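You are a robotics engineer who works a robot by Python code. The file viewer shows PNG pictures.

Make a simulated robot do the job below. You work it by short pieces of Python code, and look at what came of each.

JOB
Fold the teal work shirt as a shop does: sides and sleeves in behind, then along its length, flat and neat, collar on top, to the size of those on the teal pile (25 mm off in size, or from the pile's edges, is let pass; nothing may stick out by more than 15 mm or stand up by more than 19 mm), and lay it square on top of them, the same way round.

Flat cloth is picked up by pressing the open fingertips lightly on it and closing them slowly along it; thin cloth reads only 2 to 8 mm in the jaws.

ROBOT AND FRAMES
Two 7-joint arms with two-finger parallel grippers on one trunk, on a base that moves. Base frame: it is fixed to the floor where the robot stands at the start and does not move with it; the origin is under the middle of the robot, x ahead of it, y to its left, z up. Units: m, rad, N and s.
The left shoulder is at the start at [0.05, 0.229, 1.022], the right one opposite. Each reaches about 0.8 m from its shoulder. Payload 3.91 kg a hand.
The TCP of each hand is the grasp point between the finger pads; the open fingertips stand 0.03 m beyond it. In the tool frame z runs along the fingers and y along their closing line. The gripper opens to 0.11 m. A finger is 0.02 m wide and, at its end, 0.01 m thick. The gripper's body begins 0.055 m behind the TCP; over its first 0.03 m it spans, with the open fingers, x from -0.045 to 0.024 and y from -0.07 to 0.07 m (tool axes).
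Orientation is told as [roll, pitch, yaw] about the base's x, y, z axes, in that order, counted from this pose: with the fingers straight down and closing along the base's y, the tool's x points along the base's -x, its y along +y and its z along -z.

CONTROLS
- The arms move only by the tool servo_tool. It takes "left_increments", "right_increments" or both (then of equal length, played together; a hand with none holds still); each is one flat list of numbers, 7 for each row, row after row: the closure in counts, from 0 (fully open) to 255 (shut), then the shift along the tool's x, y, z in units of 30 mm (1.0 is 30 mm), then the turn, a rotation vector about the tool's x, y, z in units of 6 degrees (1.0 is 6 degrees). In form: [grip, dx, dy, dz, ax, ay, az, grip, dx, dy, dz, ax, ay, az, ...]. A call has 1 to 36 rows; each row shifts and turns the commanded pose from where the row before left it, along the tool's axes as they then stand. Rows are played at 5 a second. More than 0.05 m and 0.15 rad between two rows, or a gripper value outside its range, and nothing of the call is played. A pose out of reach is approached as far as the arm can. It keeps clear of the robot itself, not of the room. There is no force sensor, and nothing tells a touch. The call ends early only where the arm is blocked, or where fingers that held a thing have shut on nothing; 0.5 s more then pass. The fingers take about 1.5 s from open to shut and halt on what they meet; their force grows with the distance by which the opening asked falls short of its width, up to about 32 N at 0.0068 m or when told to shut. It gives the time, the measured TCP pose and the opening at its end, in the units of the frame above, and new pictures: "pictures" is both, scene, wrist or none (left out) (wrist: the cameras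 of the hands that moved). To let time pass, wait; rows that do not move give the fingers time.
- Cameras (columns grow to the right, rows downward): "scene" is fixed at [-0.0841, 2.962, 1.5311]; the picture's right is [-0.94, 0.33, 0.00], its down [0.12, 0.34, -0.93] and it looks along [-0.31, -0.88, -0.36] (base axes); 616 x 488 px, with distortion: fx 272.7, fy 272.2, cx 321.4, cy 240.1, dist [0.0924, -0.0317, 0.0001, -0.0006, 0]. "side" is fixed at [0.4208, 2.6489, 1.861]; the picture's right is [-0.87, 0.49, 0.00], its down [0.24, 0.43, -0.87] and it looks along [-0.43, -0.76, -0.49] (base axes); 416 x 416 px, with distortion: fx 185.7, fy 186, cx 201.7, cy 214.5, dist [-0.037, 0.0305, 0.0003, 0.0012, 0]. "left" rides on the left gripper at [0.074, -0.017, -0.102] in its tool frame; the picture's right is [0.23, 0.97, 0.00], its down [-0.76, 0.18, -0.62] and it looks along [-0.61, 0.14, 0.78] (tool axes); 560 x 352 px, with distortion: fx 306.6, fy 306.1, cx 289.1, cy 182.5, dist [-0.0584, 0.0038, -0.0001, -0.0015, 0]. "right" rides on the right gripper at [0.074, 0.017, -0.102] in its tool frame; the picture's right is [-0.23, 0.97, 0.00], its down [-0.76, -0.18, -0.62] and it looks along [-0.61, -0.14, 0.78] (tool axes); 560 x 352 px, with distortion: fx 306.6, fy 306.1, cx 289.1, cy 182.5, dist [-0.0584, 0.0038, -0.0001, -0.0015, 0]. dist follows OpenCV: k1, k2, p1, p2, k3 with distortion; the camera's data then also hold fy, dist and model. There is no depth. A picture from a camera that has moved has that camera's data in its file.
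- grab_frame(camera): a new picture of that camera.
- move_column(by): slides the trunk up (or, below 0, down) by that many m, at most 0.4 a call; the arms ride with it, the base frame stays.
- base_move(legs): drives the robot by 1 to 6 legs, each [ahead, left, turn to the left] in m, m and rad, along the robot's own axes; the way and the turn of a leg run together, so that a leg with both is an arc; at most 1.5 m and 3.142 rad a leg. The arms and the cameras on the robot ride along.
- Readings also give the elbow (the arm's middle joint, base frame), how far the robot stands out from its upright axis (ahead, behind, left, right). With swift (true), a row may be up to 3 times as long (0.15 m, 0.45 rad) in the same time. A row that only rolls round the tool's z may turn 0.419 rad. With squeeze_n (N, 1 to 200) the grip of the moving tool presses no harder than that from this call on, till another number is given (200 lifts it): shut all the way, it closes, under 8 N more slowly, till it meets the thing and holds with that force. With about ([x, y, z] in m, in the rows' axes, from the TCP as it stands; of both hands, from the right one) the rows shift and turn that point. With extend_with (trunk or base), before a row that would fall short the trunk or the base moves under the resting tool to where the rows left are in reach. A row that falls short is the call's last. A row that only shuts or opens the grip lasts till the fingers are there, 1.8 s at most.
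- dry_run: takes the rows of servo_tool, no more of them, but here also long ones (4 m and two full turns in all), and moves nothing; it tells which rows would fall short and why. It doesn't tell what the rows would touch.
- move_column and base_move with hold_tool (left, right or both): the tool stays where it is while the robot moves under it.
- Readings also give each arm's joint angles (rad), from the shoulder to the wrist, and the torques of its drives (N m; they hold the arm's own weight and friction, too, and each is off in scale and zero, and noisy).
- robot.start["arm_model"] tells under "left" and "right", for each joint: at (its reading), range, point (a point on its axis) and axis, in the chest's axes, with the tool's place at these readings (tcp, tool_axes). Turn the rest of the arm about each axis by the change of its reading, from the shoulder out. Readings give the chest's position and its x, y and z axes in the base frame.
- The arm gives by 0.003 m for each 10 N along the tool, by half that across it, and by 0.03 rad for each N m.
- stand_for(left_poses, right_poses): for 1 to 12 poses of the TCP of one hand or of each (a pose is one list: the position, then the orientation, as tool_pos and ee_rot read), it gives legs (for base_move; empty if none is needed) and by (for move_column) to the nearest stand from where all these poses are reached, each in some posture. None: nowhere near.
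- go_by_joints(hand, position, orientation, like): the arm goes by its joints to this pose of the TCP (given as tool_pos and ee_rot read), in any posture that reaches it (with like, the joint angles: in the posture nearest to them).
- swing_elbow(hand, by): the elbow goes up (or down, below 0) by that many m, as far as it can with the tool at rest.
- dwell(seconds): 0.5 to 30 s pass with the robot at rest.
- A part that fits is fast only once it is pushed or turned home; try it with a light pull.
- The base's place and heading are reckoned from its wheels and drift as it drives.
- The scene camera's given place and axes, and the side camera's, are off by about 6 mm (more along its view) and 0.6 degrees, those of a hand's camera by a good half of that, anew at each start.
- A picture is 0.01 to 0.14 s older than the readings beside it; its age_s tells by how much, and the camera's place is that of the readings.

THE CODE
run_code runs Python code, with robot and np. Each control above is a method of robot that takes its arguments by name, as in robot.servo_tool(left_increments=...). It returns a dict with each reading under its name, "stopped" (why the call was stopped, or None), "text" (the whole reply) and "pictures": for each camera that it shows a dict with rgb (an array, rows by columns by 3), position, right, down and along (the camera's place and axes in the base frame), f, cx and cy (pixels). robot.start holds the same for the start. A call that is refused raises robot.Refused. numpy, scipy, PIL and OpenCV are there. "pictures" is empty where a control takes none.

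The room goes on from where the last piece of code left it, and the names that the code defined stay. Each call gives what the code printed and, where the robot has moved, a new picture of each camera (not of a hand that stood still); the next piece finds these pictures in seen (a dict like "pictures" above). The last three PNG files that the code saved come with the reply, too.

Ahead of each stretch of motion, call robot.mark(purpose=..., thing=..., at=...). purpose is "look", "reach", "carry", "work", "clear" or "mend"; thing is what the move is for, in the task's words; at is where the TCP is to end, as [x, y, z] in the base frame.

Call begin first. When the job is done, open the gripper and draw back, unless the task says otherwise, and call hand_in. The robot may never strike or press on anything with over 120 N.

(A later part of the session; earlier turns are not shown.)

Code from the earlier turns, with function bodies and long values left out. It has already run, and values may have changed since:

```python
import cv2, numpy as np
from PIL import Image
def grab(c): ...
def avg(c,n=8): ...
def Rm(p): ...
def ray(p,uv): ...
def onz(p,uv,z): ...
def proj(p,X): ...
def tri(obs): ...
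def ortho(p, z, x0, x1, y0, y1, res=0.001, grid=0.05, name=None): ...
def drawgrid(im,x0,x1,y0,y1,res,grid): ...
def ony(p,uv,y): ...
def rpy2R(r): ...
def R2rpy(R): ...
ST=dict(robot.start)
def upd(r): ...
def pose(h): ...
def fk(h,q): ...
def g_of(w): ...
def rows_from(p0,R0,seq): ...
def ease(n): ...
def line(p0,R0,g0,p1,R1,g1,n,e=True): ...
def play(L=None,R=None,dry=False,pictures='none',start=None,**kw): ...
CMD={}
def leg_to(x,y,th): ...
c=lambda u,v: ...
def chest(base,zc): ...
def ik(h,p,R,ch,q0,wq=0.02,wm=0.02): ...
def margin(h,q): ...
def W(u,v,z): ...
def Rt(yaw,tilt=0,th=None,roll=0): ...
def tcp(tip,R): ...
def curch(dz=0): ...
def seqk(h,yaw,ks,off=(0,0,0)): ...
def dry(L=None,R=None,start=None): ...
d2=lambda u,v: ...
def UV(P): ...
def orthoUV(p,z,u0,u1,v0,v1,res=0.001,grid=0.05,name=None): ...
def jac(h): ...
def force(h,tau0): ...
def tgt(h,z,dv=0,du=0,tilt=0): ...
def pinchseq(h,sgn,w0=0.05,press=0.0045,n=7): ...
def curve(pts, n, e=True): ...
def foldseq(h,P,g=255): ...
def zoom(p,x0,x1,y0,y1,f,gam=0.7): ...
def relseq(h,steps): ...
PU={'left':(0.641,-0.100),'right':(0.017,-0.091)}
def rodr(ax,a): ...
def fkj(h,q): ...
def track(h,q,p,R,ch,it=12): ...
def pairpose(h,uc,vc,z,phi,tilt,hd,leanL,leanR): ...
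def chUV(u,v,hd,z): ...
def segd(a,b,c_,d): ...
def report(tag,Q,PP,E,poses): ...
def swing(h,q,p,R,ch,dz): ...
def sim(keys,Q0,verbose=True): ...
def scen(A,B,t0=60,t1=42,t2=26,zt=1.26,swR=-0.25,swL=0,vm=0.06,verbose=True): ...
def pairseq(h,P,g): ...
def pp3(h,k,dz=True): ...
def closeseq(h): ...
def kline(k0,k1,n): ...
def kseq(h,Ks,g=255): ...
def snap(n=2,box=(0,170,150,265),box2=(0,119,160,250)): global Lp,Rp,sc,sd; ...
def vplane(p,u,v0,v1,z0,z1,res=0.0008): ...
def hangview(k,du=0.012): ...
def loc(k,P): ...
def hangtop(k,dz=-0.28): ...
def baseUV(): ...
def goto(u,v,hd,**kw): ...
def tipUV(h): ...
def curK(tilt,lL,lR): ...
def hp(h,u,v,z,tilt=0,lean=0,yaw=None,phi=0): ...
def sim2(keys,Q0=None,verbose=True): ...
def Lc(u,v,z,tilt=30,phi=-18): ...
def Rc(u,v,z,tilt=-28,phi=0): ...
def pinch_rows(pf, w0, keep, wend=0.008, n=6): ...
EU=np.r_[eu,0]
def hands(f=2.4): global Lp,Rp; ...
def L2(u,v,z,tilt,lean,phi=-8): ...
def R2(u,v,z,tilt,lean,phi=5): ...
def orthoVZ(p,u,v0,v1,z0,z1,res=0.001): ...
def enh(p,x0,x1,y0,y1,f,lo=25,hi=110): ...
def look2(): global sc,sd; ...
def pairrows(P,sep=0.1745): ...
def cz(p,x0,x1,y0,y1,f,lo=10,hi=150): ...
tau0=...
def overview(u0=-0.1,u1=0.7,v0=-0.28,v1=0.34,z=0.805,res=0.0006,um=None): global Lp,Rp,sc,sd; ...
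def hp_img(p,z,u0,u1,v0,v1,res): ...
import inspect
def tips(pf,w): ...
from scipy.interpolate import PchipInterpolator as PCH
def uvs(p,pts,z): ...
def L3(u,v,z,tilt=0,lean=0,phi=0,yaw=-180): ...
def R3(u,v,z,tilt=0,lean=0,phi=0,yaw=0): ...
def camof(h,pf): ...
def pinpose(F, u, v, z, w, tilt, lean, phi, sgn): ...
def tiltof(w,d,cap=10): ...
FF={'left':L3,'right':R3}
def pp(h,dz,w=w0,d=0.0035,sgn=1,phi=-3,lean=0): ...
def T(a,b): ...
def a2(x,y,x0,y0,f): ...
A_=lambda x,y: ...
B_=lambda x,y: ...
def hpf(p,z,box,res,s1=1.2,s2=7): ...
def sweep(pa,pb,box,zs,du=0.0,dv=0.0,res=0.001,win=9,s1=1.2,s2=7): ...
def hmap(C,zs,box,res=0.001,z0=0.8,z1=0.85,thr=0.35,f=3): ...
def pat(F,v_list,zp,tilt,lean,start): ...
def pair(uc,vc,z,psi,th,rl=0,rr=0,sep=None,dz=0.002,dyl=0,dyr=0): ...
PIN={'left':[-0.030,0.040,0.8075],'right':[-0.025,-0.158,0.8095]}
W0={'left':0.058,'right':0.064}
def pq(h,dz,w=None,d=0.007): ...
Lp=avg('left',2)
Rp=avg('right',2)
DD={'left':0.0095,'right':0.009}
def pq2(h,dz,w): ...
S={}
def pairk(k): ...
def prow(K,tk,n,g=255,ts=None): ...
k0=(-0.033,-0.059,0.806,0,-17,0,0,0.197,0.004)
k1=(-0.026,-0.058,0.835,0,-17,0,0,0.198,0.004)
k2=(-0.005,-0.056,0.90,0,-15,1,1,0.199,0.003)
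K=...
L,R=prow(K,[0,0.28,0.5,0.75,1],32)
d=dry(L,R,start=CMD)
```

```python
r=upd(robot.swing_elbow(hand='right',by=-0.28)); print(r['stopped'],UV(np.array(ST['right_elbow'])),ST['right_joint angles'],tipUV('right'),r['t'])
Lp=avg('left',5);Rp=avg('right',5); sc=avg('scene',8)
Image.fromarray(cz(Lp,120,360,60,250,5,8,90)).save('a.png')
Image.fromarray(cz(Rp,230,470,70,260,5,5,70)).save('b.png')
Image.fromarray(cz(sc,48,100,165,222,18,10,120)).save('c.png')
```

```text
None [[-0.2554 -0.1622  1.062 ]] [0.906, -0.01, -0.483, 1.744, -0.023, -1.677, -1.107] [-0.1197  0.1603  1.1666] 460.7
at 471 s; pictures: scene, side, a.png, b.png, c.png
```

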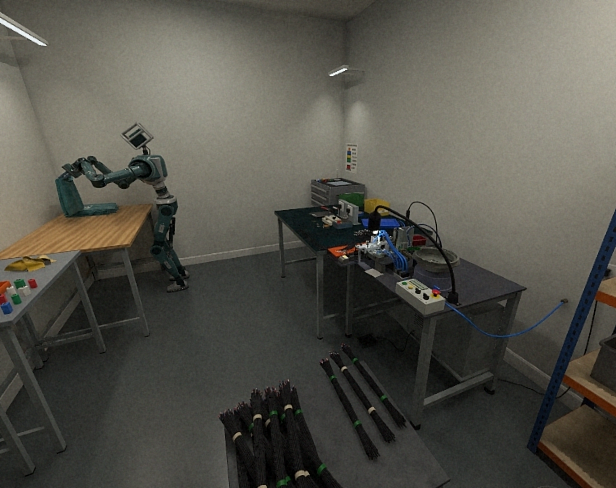

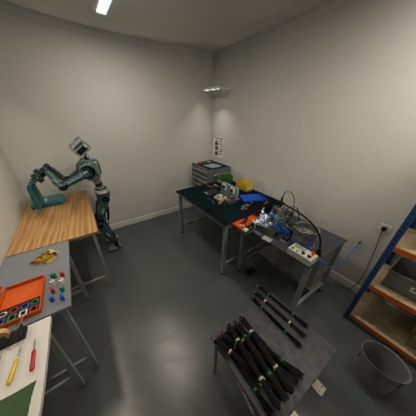

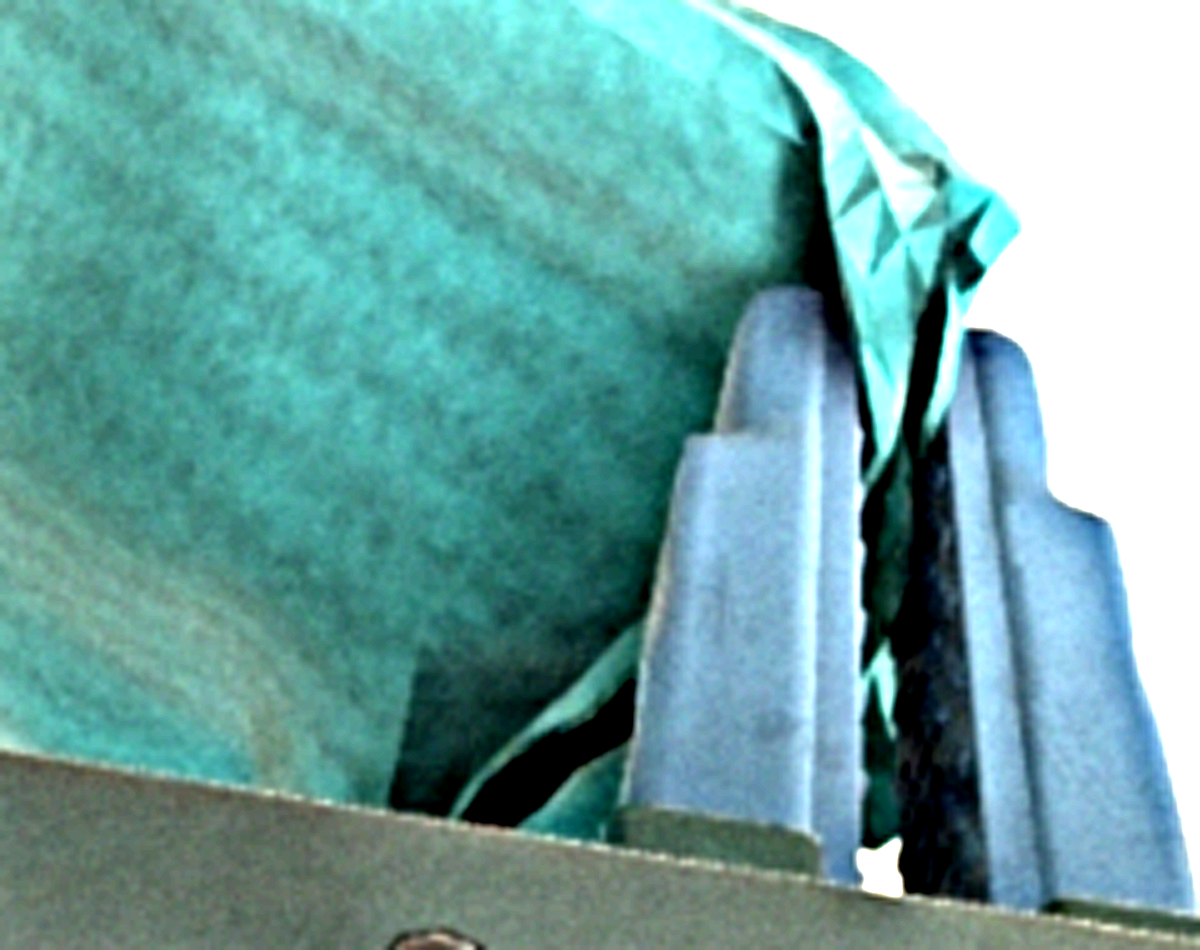

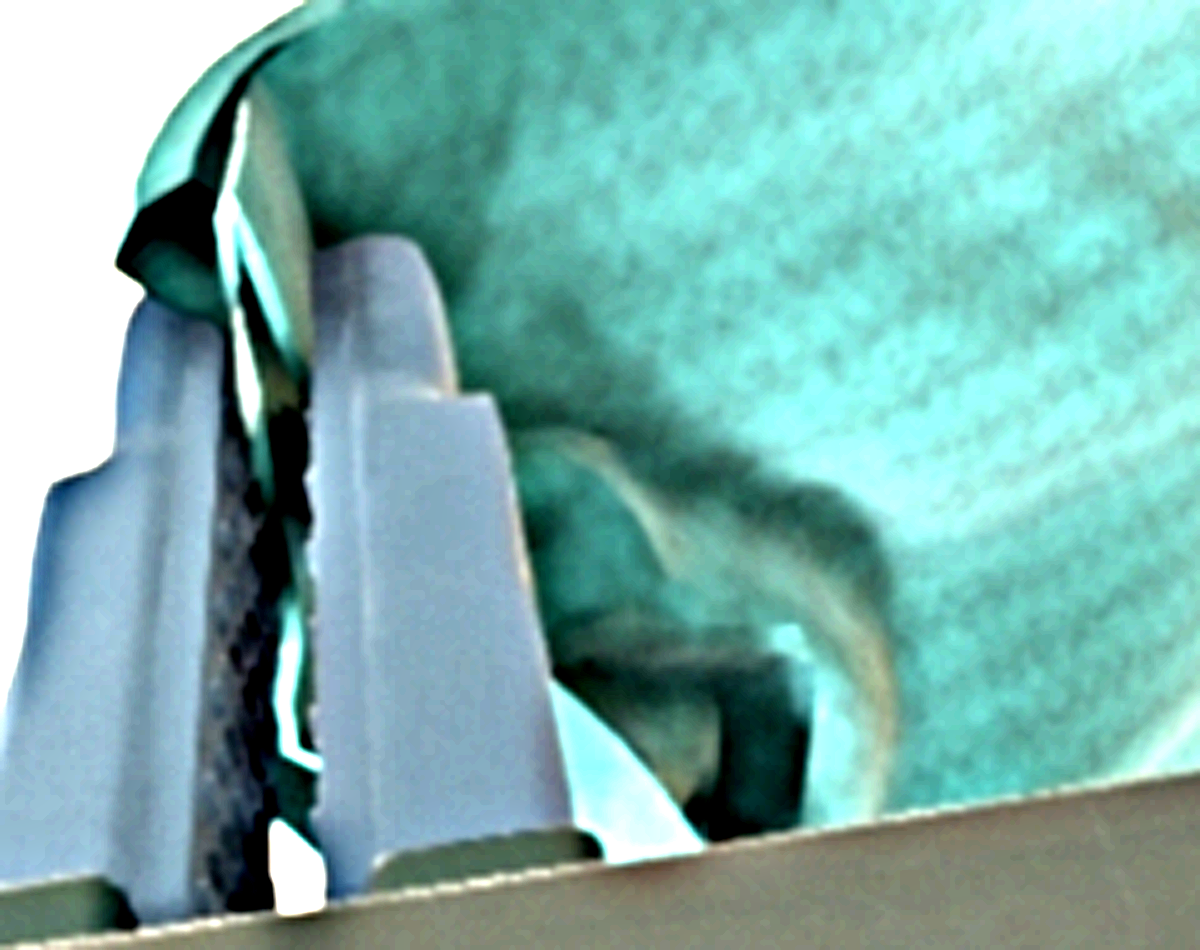

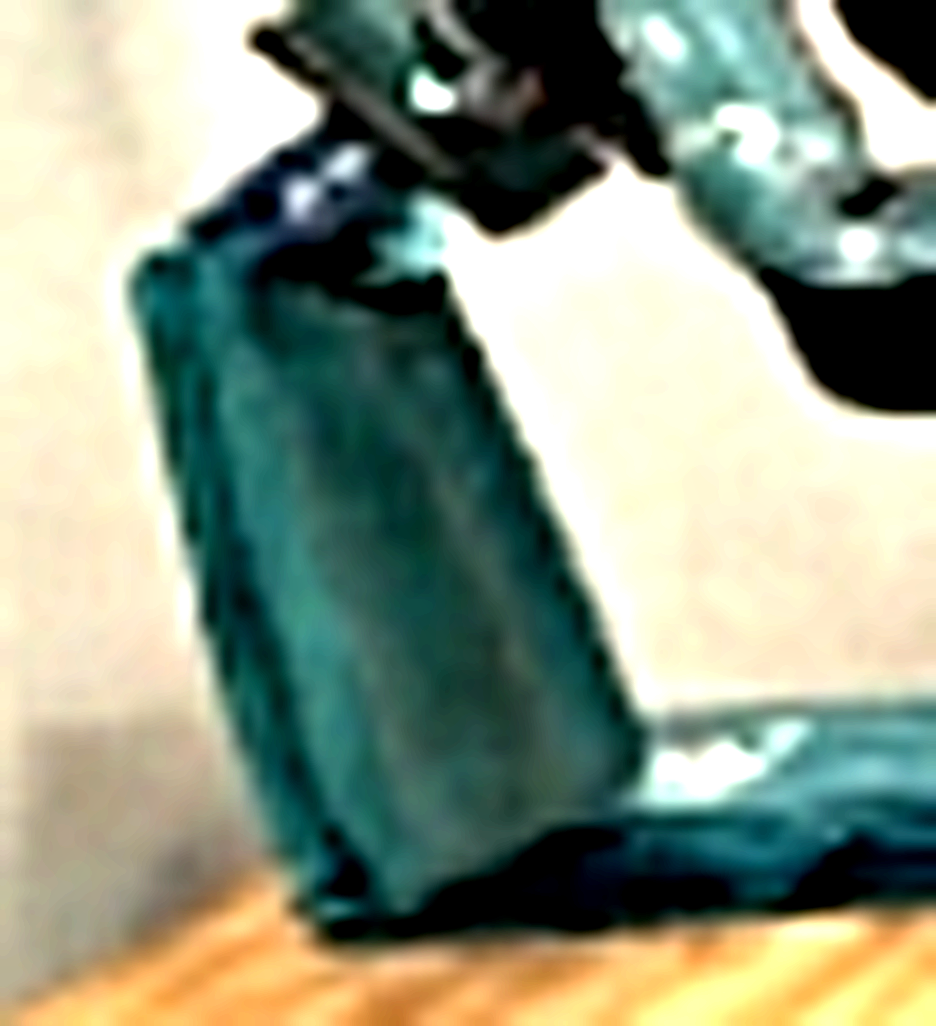

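```python
def onu(p,pts,u):
    d=ray(p,pts); c=np.array(p['position']); t=(u-UV(c).ravel()[0])/(d@EU); return np.round(UV(c+d*t[:,None]),3)
S_=lambda x,y:a2(x,y,48,165,18)
print('tip',onu(sc,[S_(195,240)],0.08),tipUV('left'))
print('top corner, bottom corner',onu(sc,[S_(135,275),S_(300,900),S_(345,935),S_(410,905)],0.115))
print('right bottom',onu(sc,[S_(640,770)],-0.14))
Image.fromarray(np.hstack([cz(Lp,0,130,0,240,4,8,120),cz(Rp,430,560,0,240,4,5,100)])).save('a.png')
for z in(0.875,0.885,0.895):
    print(z,uvs(Lp,[(24,0),(36,90),(50,175),(62,203)],z),uvs(Rp,[(559,10),(535,120),(505,205),(487,220)],z))
```

```text
Traceback (most recent call last):
  File "code158", line 4, in <module>
    print('tip',onu(sc,[S_(195,240)],0.08),tipUV('left'))
                ~~~^^^^^^^^^^^^^^^^^^^^^^^
  File "code158", line 2, in onu
    d=ray(p,pts); c=np.array(p['position']); t=(u-UV(c).ravel()[0])/(d@EU); return np.round(UV(c+d*t[:,None]),3)
  File "code2", line 11, in ray
    n=cv2.undistortPointsIter(np.array(uv,float).reshape(-1,1,2),K(p),np.array(p['dist'],float),None,None,(3,50,1e-9)).reshape(-1,2)
                                                                 ~^^^
TypeError: 'list' object is not callable
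at 471 s; pictures: none, as the robot has not moved
```

```python
def K(p): return np.array([[p['f'],0,p['cx']],[0,p.get('fy',p['f']),p['cy']],[0,0,1.0]])
print([k for k in Lp.keys()])
print('tip',onu(sc,[S_(195,240)],0.08),tipUV('left'))
print('top corner, bottom corner',onu(sc,[S_(135,275),S_(300,900),S_(345,935),S_(410,905)],0.115))
print('right bottom',onu(sc,[S_(640,770)],-0.14))
Image.fromarray(np.hstack([cz(Lp,0,130,0,240,4,8,120),cz(Rp,430,560,0,240,4,5,100)])).save('a.png')
for z in(0.875,0.885,0.895):
    print(z,uvs(Lp,[(24,0),(36,90),(50,175),(62,203)],z),uvs(Rp,[(559,10),(535,120),(505,205),(487,220)],z))
```

```text
['position', 'right', 'down', 'along', 'f', 'cx', 'cy', 'fy', 'dist', 'model', 'age_s', 'rgb']
tip [[0.08  0.154 1.159]] [0.079  0.1604 1.1642]
top corner, bottom corner [[0.115 0.165 1.15 ]
 [0.115 0.186 0.87 ]
 [0.115 0.175 0.852]
 [0.115 0.15  0.864]]
right bottom [[-0.14   0.135  0.865]]
0.875 [[0.067, 0.165], [-0.017, 0.157], [-0.124, 0.147], [-0.173, 0.15]] [[-0.102, 0.159], [0.008, 0.155], [0.141, 0.161], [0.184, 0.179]]
0.885 [[0.07, 0.162], [-0.012, 0.154], [-0.116, 0.144], [-0.163, 0.147]] [[-0.105, 0.155], [0.003, 0.152], [0.132, 0.158], [0.173, 0.175]]
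0.895 [[0.072, 0.158], [-0.007, 0.15], [-0.108, 0.141], [-0.154, 0.144]] [[-0.107, 0.152], [-0.003, 0.149], [0.122, 0.155], [0.162, 0.171]]
at 471 s; pictures: a.png
```

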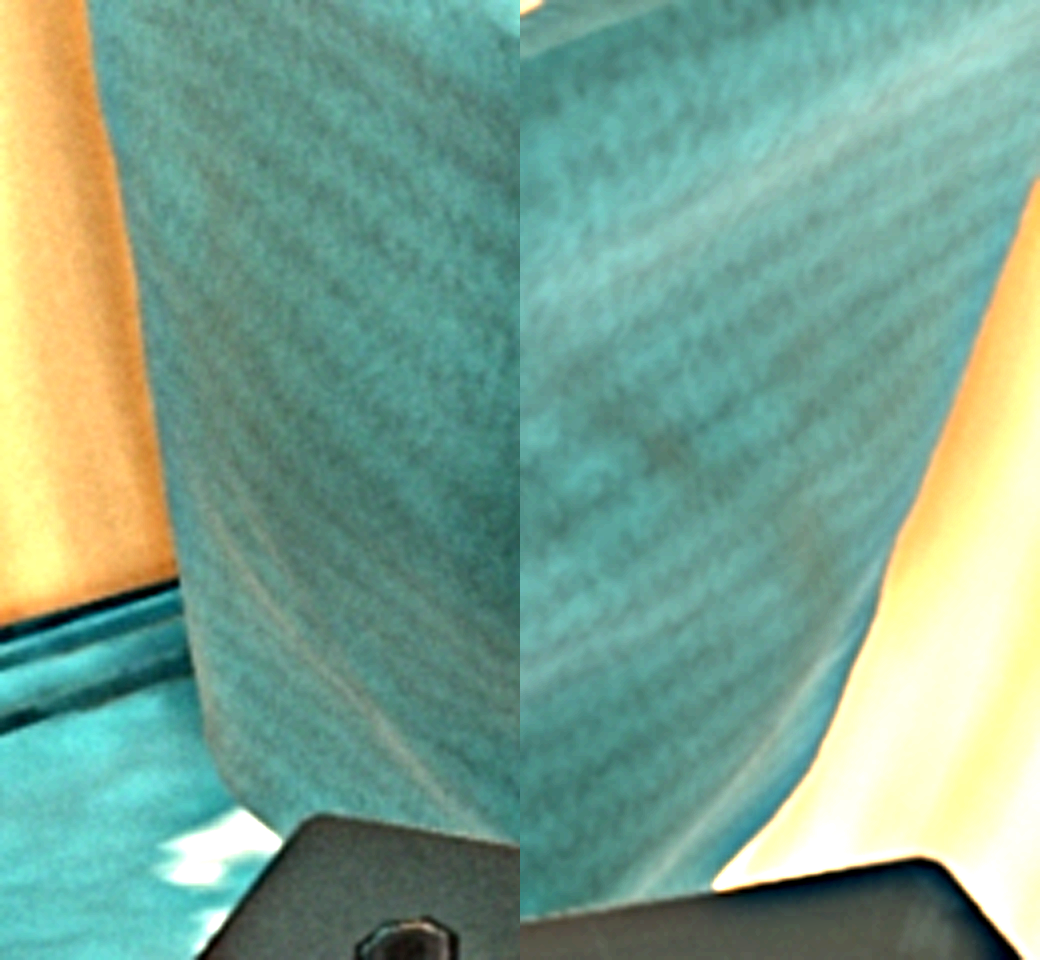

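```python
k5=(-0.02,0.16,1.165,90,56,0,0,0.199,0); kf=(-0.268,0.277,1.160,90,58,-8,-3,0.203,0)
L,R=prow([k5,kf],[0,1],16)
d=dry(L,R,start=CMD); print(d)
b2=tuple(baseUV())
Q=sim2([('far',*pairk(kf),b2),('touch',*pairk((-0.268,0.27,1.135,90,58,-8,-3,0.203,0)),b2),('mid',*pairk((-0.267,0.12,1.03,90,56,-5,-2,0.203,0)),b2),('end',*pairk((-0.265,0.0,0.875,90,55,0,0,0.203,0)),b2),('back',*pairk((-0.265,-0.07,0.89,90,50,0,0,0.203,0)),b2)])
if d.startswith('every'):
    r=play(L,R,start=CMD); print(UV(np.array(ST['right_elbow'])))
    r=upd(robot.dwell(seconds=1.0))
    Lp=avg('left',3);Rp=avg('right',3); sc=avg('scene',10); sd=avg('side',8)
    Image.fromarray(np.vstack([zoom(p,0,560,0,290,2,0.8) for p in (Lp,Rp)])).save('a.png')
    Image.fromarray(cz(sc,45,125,165,222,15,10,130)).save('b.png')
    Image.fromarray(cz(sd,15,75,165,215,18,20,150)).save('c.png')
```

```text
every row is in reach
far err 0.000 0.000 L [ 1.52 -0.34 -1.13  0.52  0.45 -0.96 -0.66] R [ 1.04  0.32 -0.18  1.25  0.31 -1.24 -1.51] m 0.07 0.73 Relb [-0.36 -0.16  1.11] d 0.21
touch err 0.000 0.000 L [ 1.45 -0.29 -1.16  0.62  0.4  -0.98 -0.59] R [ 0.96  0.33 -0.17  1.3   0.31 -1.21 -1.5 ] m 0.11 0.73 Relb [-0.37 -0.17  1.09] d 0.21
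mid err 0.000 0.000 L [ 1.14 -0.08 -1.35  1.39  0.16 -1.44 -0.22] R [ 0.35  0.45 -0.02  1.94  0.35 -1.28 -1.39] m 0.32 0.57 Relb [-0.4  -0.31  0.98] d 0.20
end err 0.000 0.000 L [ 0.84 -0.11 -1.63  1.43 -0.11 -1.57  0.08] R [-0.27  0.41  0.09  2.05  0.32 -0.82 -1.45] m 0.29 0.46 Relb [-0.39 -0.48  0.96] d 0.20
back err 0.000 0.000 L [ 0.79 -0.12 -1.64  1.63 -0.08 -1.77  0.07] R [-0.49  0.44  0.19  2.28  0.37 -0.93 -1.42] m 0.23 0.23 Relb [-0.39 -0.53  0.98] d 0.20
left pos [ 1.2242 -0.1521  1.1759] err [ 0.0008 -0.0007  0.0002] rot [ 1.014 -0.073 -1.622] w 0.0062 elbow [0.8329, 0.0519, 1.2332]
right pos [ 1.2364 -0.3568  1.178 ] err [ 0.0005 -0.0002  0.0001] rot [-1.016  0.024  1.584] w 0.0059 elbow [0.829, -0.379, 1.107]
t 477.5 stopped None chest [0.5032, -0.0652, 1.2404]
[[-0.365  -0.1559  1.107 ]]
at 479 s; pictures: scene, right, left, side, a.png, b.png, c.png
```

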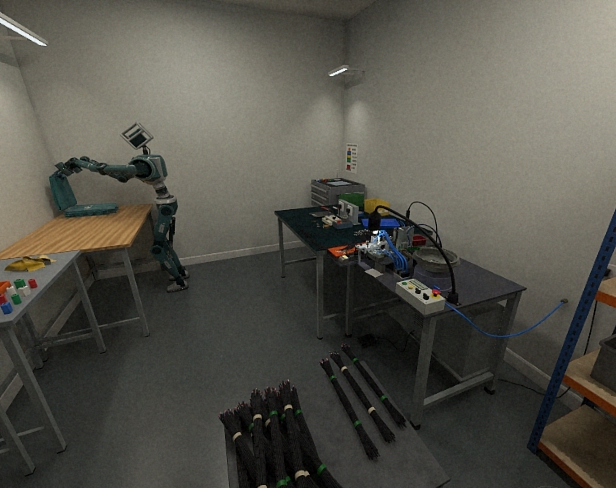

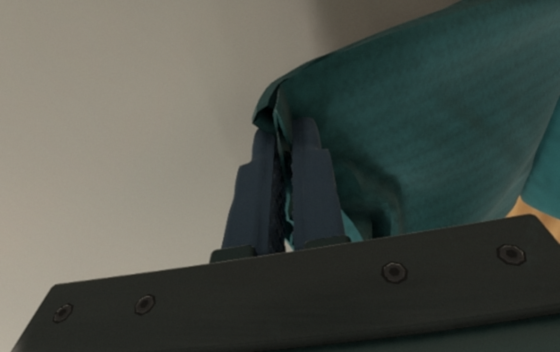

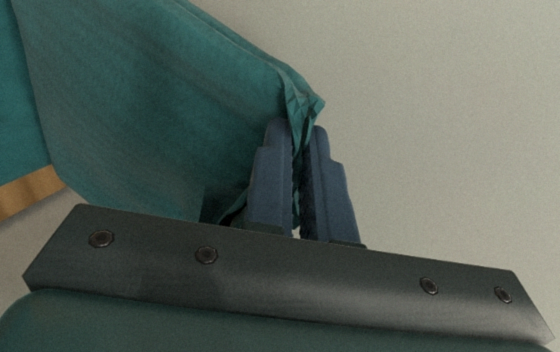

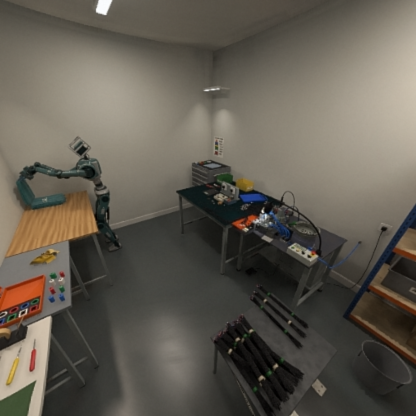

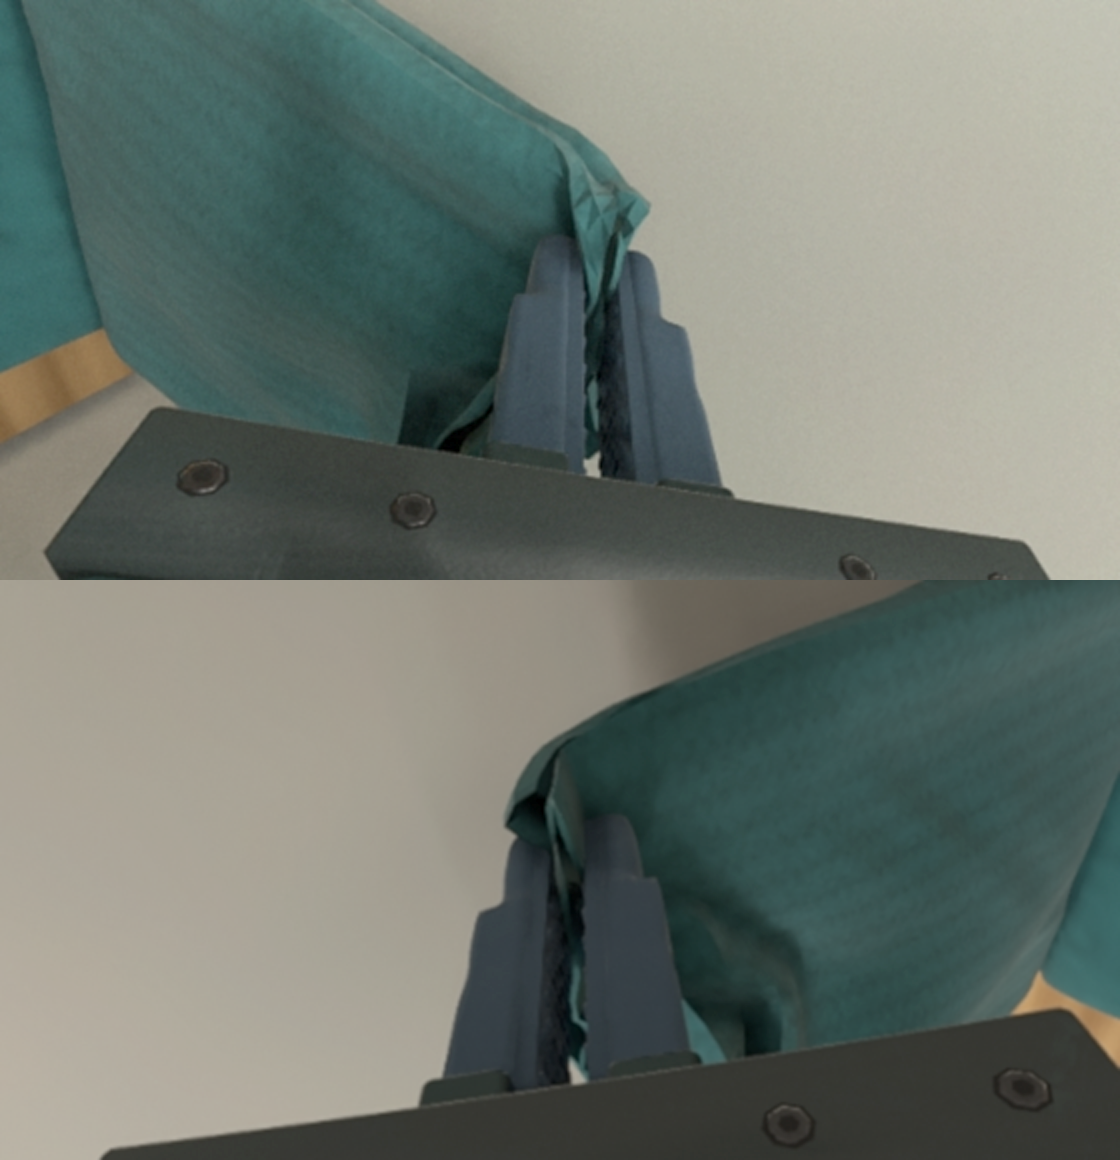

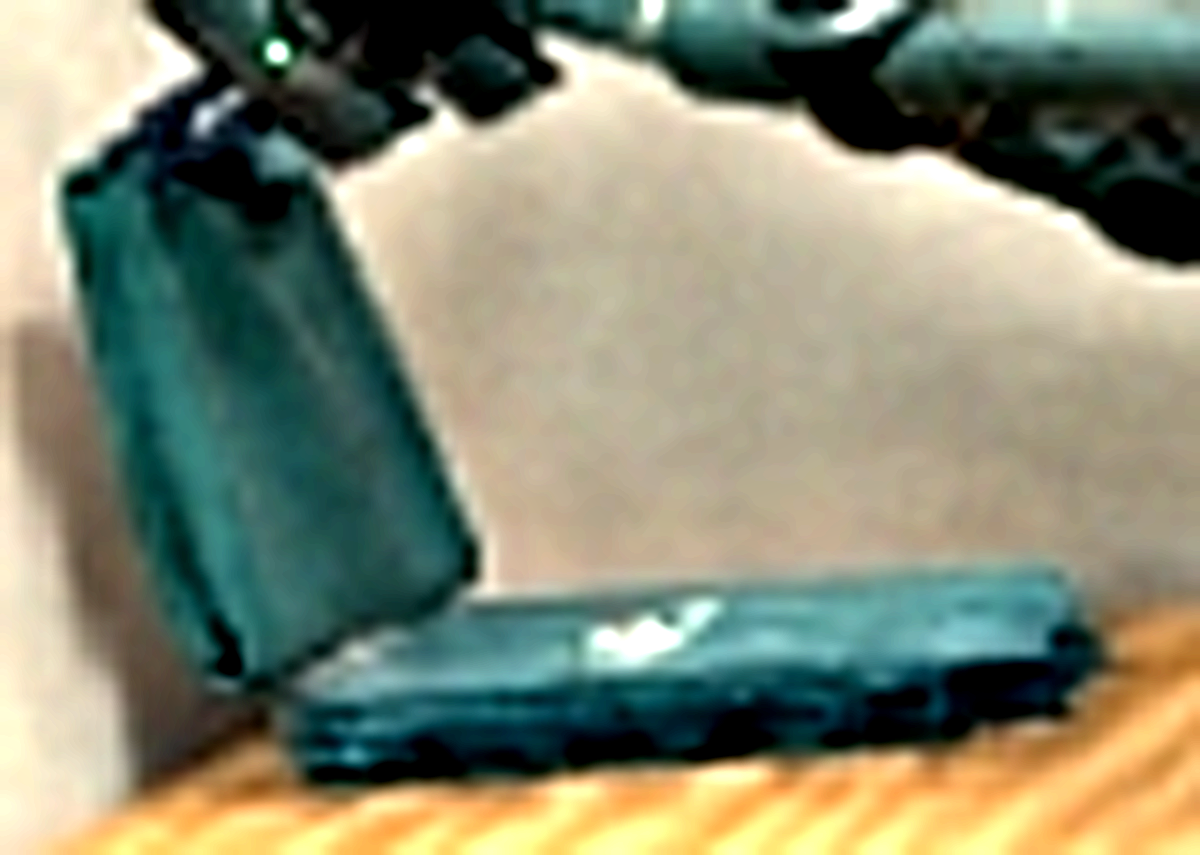

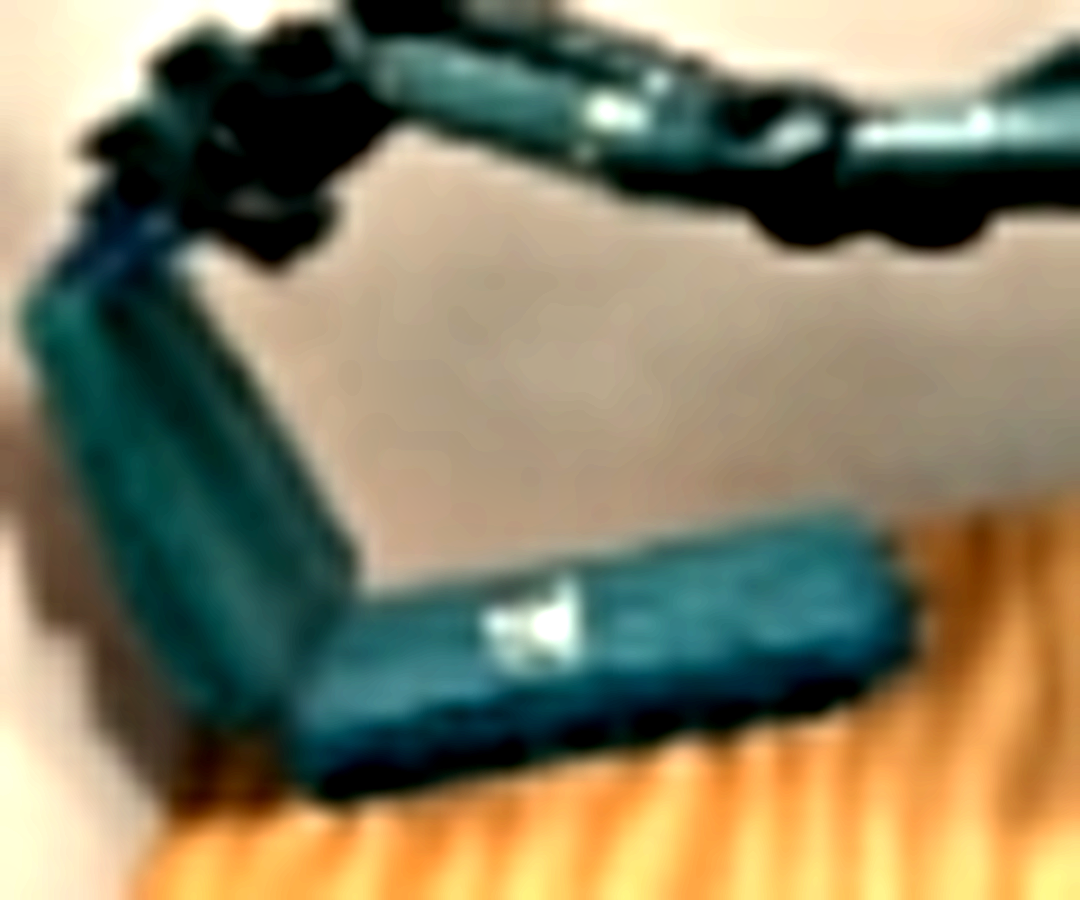

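```python
Image.fromarray(np.hstack([cz(Lp,0,120,100,230,5.5,8,120),cz(Rp,440,560,110,240,5.5,5,100)])).save('a.png')
for z in(0.845,0.852):
    print(z,'pile right edge',uvs(Lp,[(0,185),(25,175),(51,164)],z),'pile left edge/corner',uvs(Rp,[(559,218),(540,210),(523,201),(520,196)],z))
for z in(0.87,0.88):
    print(z,'shirt R corner',uvs(Lp,[(12,0),(35,100),(53,168),(60,180)],z),'shirt L corner',uvs(Rp,[(559,100),(535,150),(519,195),(512,210)],z))
S_=lambda x,y:a2(x,y,45,165,15)
print('scene, left side: shirt bottom',onu(sc,[S_(195,670),S_(235,690),S_(270,685)],-0.125),'pile corner',onu(sc,[S_(275,705),S_(300,775)],-0.125),'pile near',onu(sc,[S_(1050,660)],-0.125))
print('right side: shirt',onu(sc,[S_(478,560),S_(465,585)],-0.39),'pile',onu(sc,[S_(455,603),S_(1055,568)],-0.40))
```

```text
0.845 pile right edge [[-0.404, 0.208], [-0.407, 0.235], [-0.409, 0.267]] pile left edge/corner [[-0.118, 0.245], [-0.118, 0.267], [-0.12, 0.29], [-0.126, 0.295]]
0.852 pile right edge [[-0.398, 0.207], [-0.4, 0.234], [-0.402, 0.266]] pile left edge/corner [[-0.124, 0.243], [-0.124, 0.265], [-0.126, 0.287], [-0.132, 0.292]]
0.87 shirt R corner [[-0.199, 0.281], [-0.297, 0.27], [-0.393, 0.261], [-0.417, 0.263]] shirt L corner [[-0.278, 0.271], [-0.216, 0.282], [-0.148, 0.287], [-0.12, 0.29]]
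0.88 shirt R corner [[-0.196, 0.278], [-0.291, 0.267], [-0.384, 0.258], [-0.407, 0.26]] shirt L corner [[-0.283, 0.268], [-0.222, 0.278], [-0.156, 0.283], [-0.129, 0.286]]
scene, left side: shirt bottom [[-0.125  0.303  0.867]
 [-0.125  0.289  0.854]
 [-0.125  0.273  0.855]] pile corner [[-0.125  0.274  0.843]
 [-0.125  0.274  0.8  ]] pile near [[-0.125 -0.088  0.836]]
right side: shirt [[-0.39   0.249  0.869]
 [-0.39   0.259  0.854]] pile [[-0.4    0.27   0.841]
 [-0.4   -0.038  0.838]]
at 479 s; pictures: a.png
```

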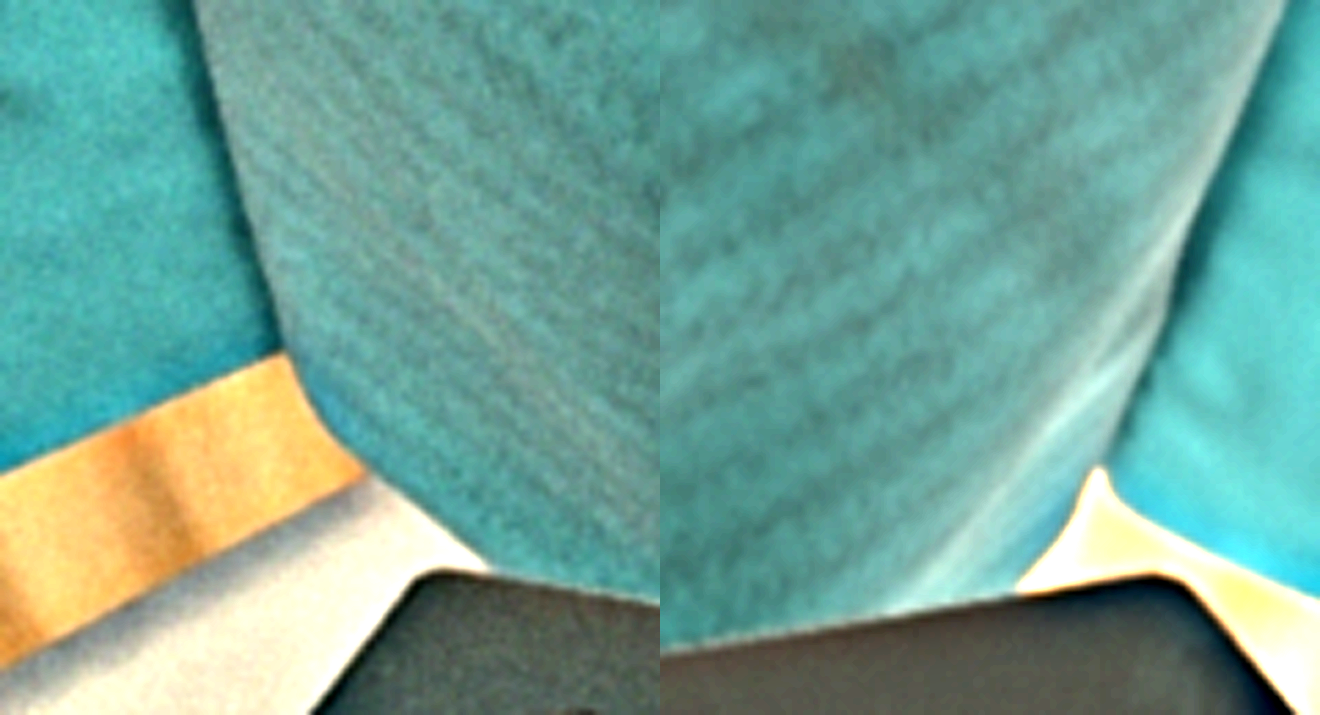

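```python
KK=[kf,(-0.264,0.280,1.149,90,58,-8,-3,0.203,0),(-0.263,0.258,1.138,90,58,-7,-3,0.203,0),(-0.263,0.233,1.118,90,58,-6,-2,0.203,0),(-0.263,0.204,1.088,90,57,-5,-2,0.203,0),(-0.263,0.146,1.028,90,56,-4,-1,0.203,0)]
L,R=prow(KK,[0,0.14,0.31,0.47,0.65,1],18,ts=np.arange(1,19)/18)
d=dry(L,R,start=CMD); print(d)
if d.startswith('every'):
    r=play(L,R,start=CMD); print(UV(np.array(ST['right_elbow'])))
    Lp=avg('left',3);Rp=avg('right',3); sc=avg('scene',10); sd=avg('side',8)
    Image.fromarray(np.vstack([zoom(p,0,560,0,290,2,0.8) for p in (Lp,Rp)])).save('a.png')
    Image.fromarray(cz(sc,45,125,165,222,15,10,130)).save('b.png')
    Image.fromarray(cz(sd,15,75,165,215,18,20,150)).save('c.png')
```

```text
every row is in reach
left pos [ 1.0935 -0.1568  1.0449] err [ 0.0007 -0.0002  0.0002] rot [ 0.979 -0.042 -1.562] w 0.0062 elbow [0.8279, 0.126, 1.1212]
right pos [ 1.1053 -0.361   1.0467] err [-0.0002 -0.0002 -0.0001] rot [-0.981  0.014  1.62 ] w 0.0059 elbow [0.699, -0.42, 0.9919]
t 482.9 stopped None chest [0.503, -0.0653, 1.2402]
[[-0.3979 -0.2882  0.9919]]
at 483 s; pictures: scene, right, left, side, a.png, b.png, c.png
```

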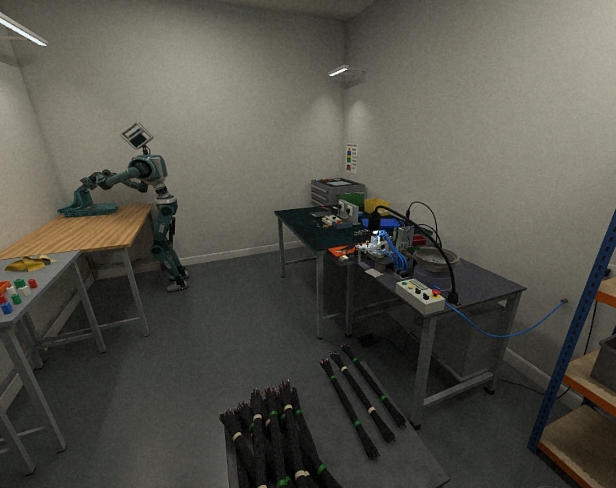

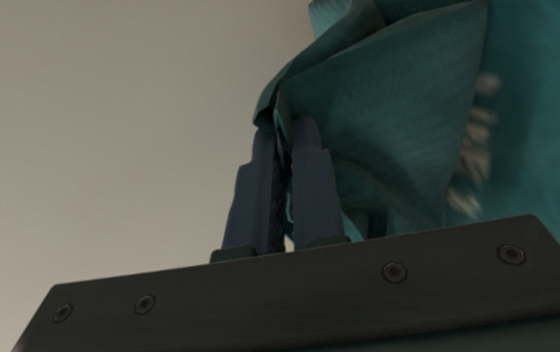

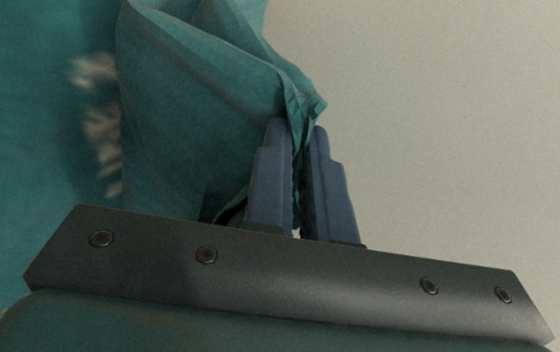

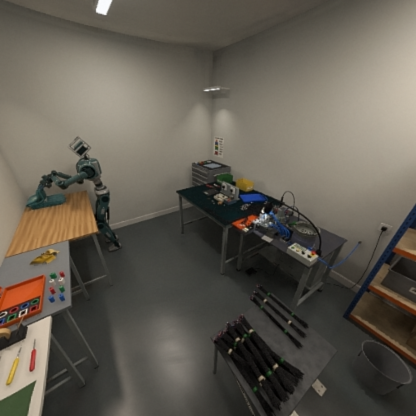

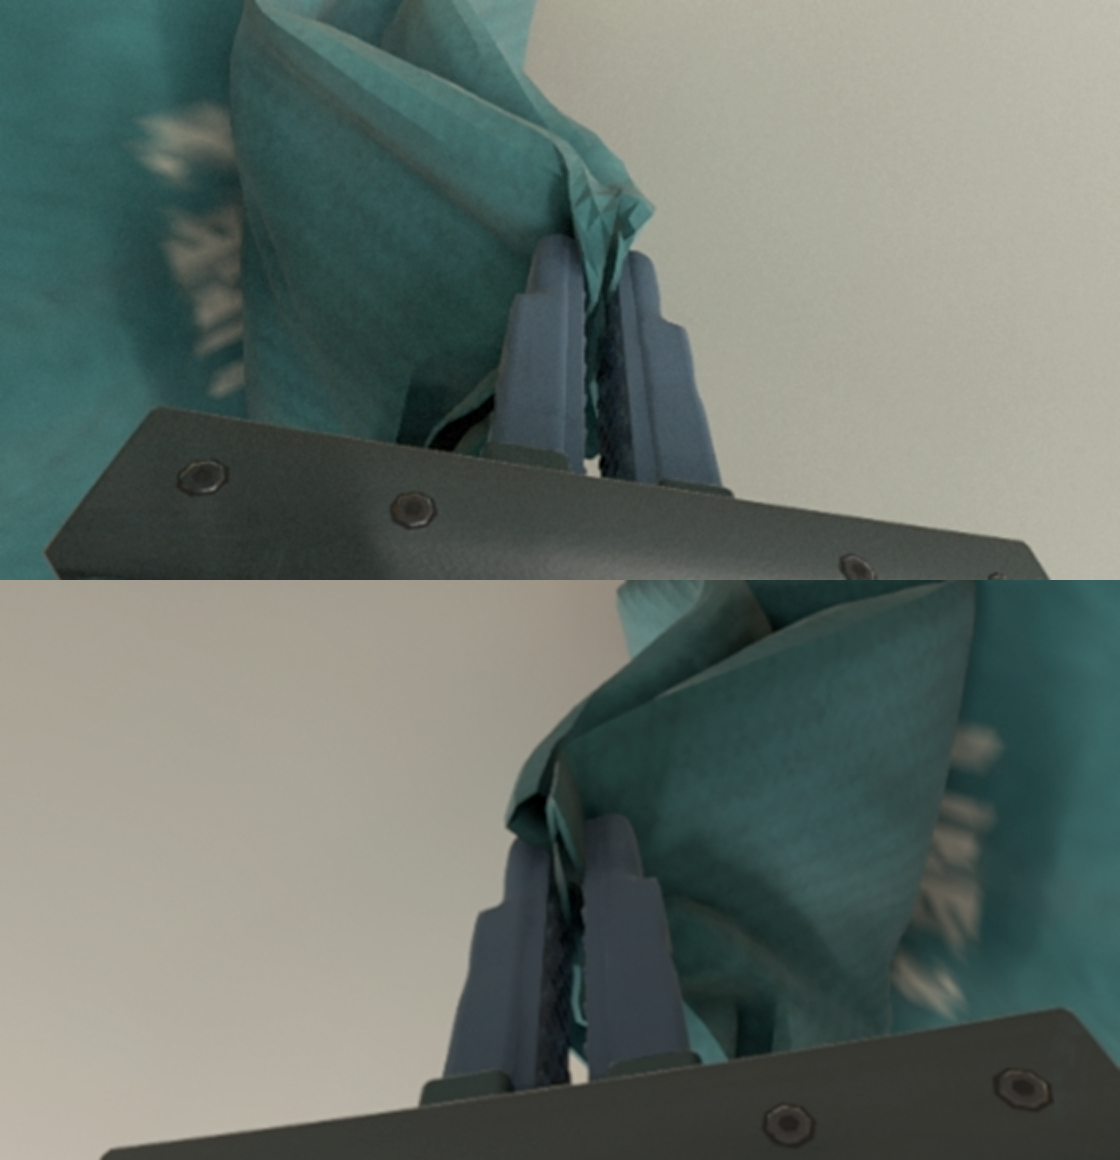

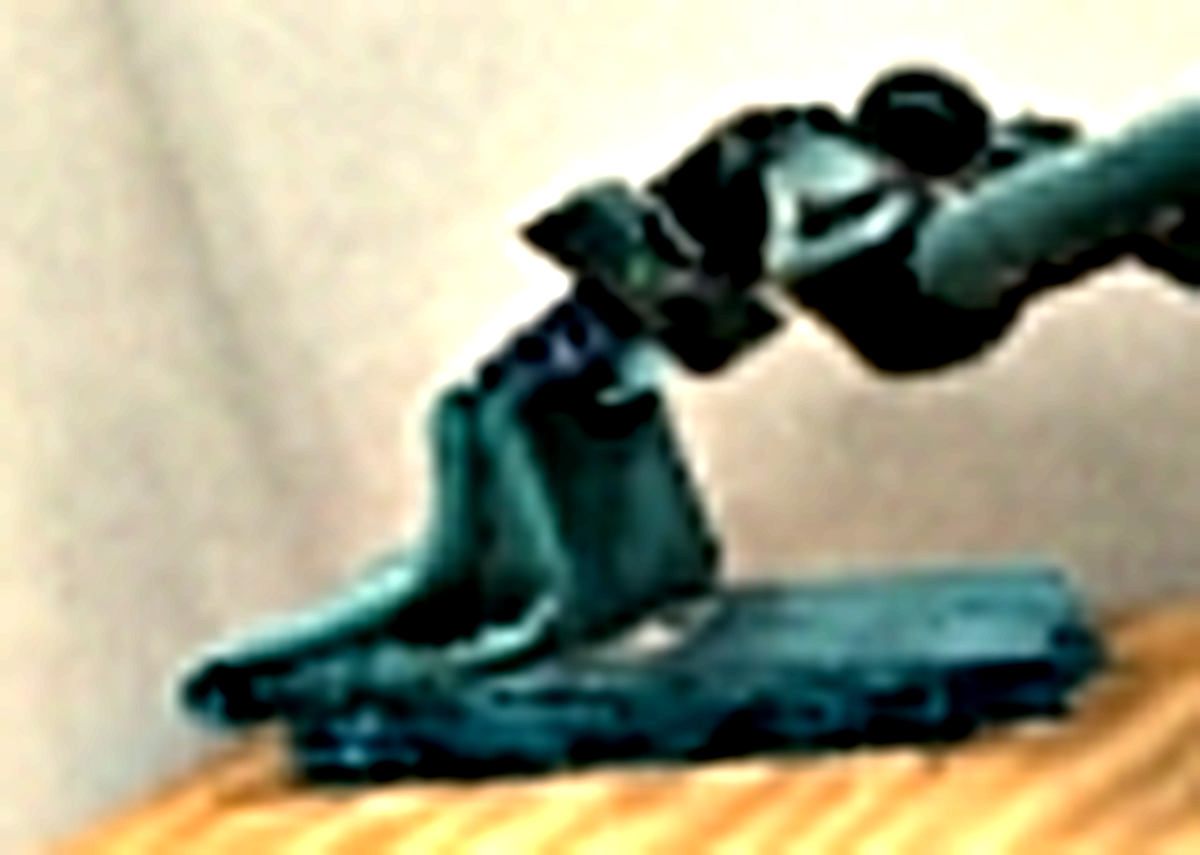

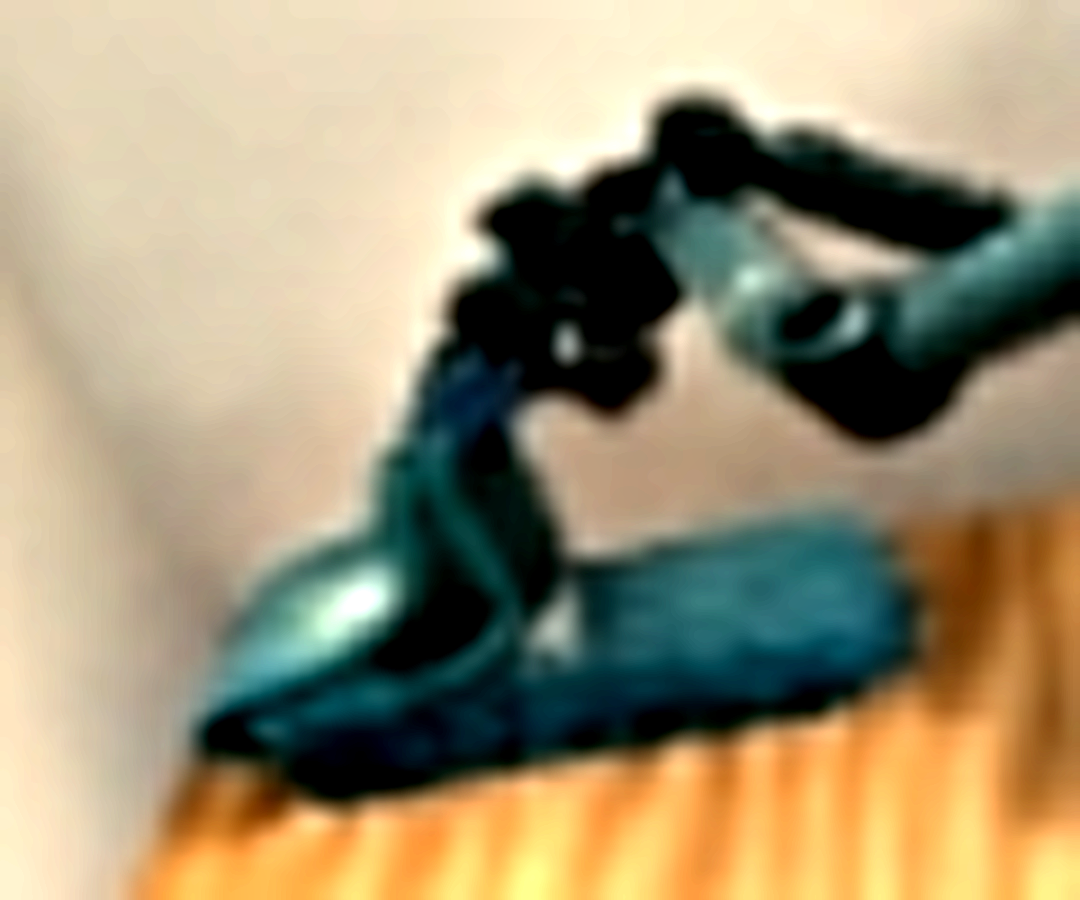

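```python
top=[(470,390),(452,450),(447,520),(400,582),(300,632),(195,685)]; bot=[(490,400),(530,480),(558,570),(545,620),(500,648),(440,662),(330,682),(225,708)]
for nm,P in(('top',top),('bot',bot)):
    X=onu(sc,[S_(*p) for p in P],-0.13); print(nm,X[:,1:].tolist(),np.linalg.norm(np.diff(X,axis=0),axis=1).sum())
print(onu(sc,[S_(275,705),S_(490,375)],-0.125),onu(sc,[S_(490,375)],-0.16),tipUV('left'))
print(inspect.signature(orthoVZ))
Image.fromarray(np.vstack([cz(Lp,90,350,0,130,4.5,10,130),cz(Rp,240,500,0,130,4.5,5,100)])).save('a.png')
```

```text
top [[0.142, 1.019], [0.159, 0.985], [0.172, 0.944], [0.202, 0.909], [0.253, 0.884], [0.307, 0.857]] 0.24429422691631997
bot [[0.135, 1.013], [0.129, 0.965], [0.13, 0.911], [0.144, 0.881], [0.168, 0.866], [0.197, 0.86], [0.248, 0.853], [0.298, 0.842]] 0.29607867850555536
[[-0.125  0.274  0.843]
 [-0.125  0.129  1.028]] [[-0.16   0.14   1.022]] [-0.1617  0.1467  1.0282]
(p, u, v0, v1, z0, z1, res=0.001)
at 483 s; pictures: a.png
```

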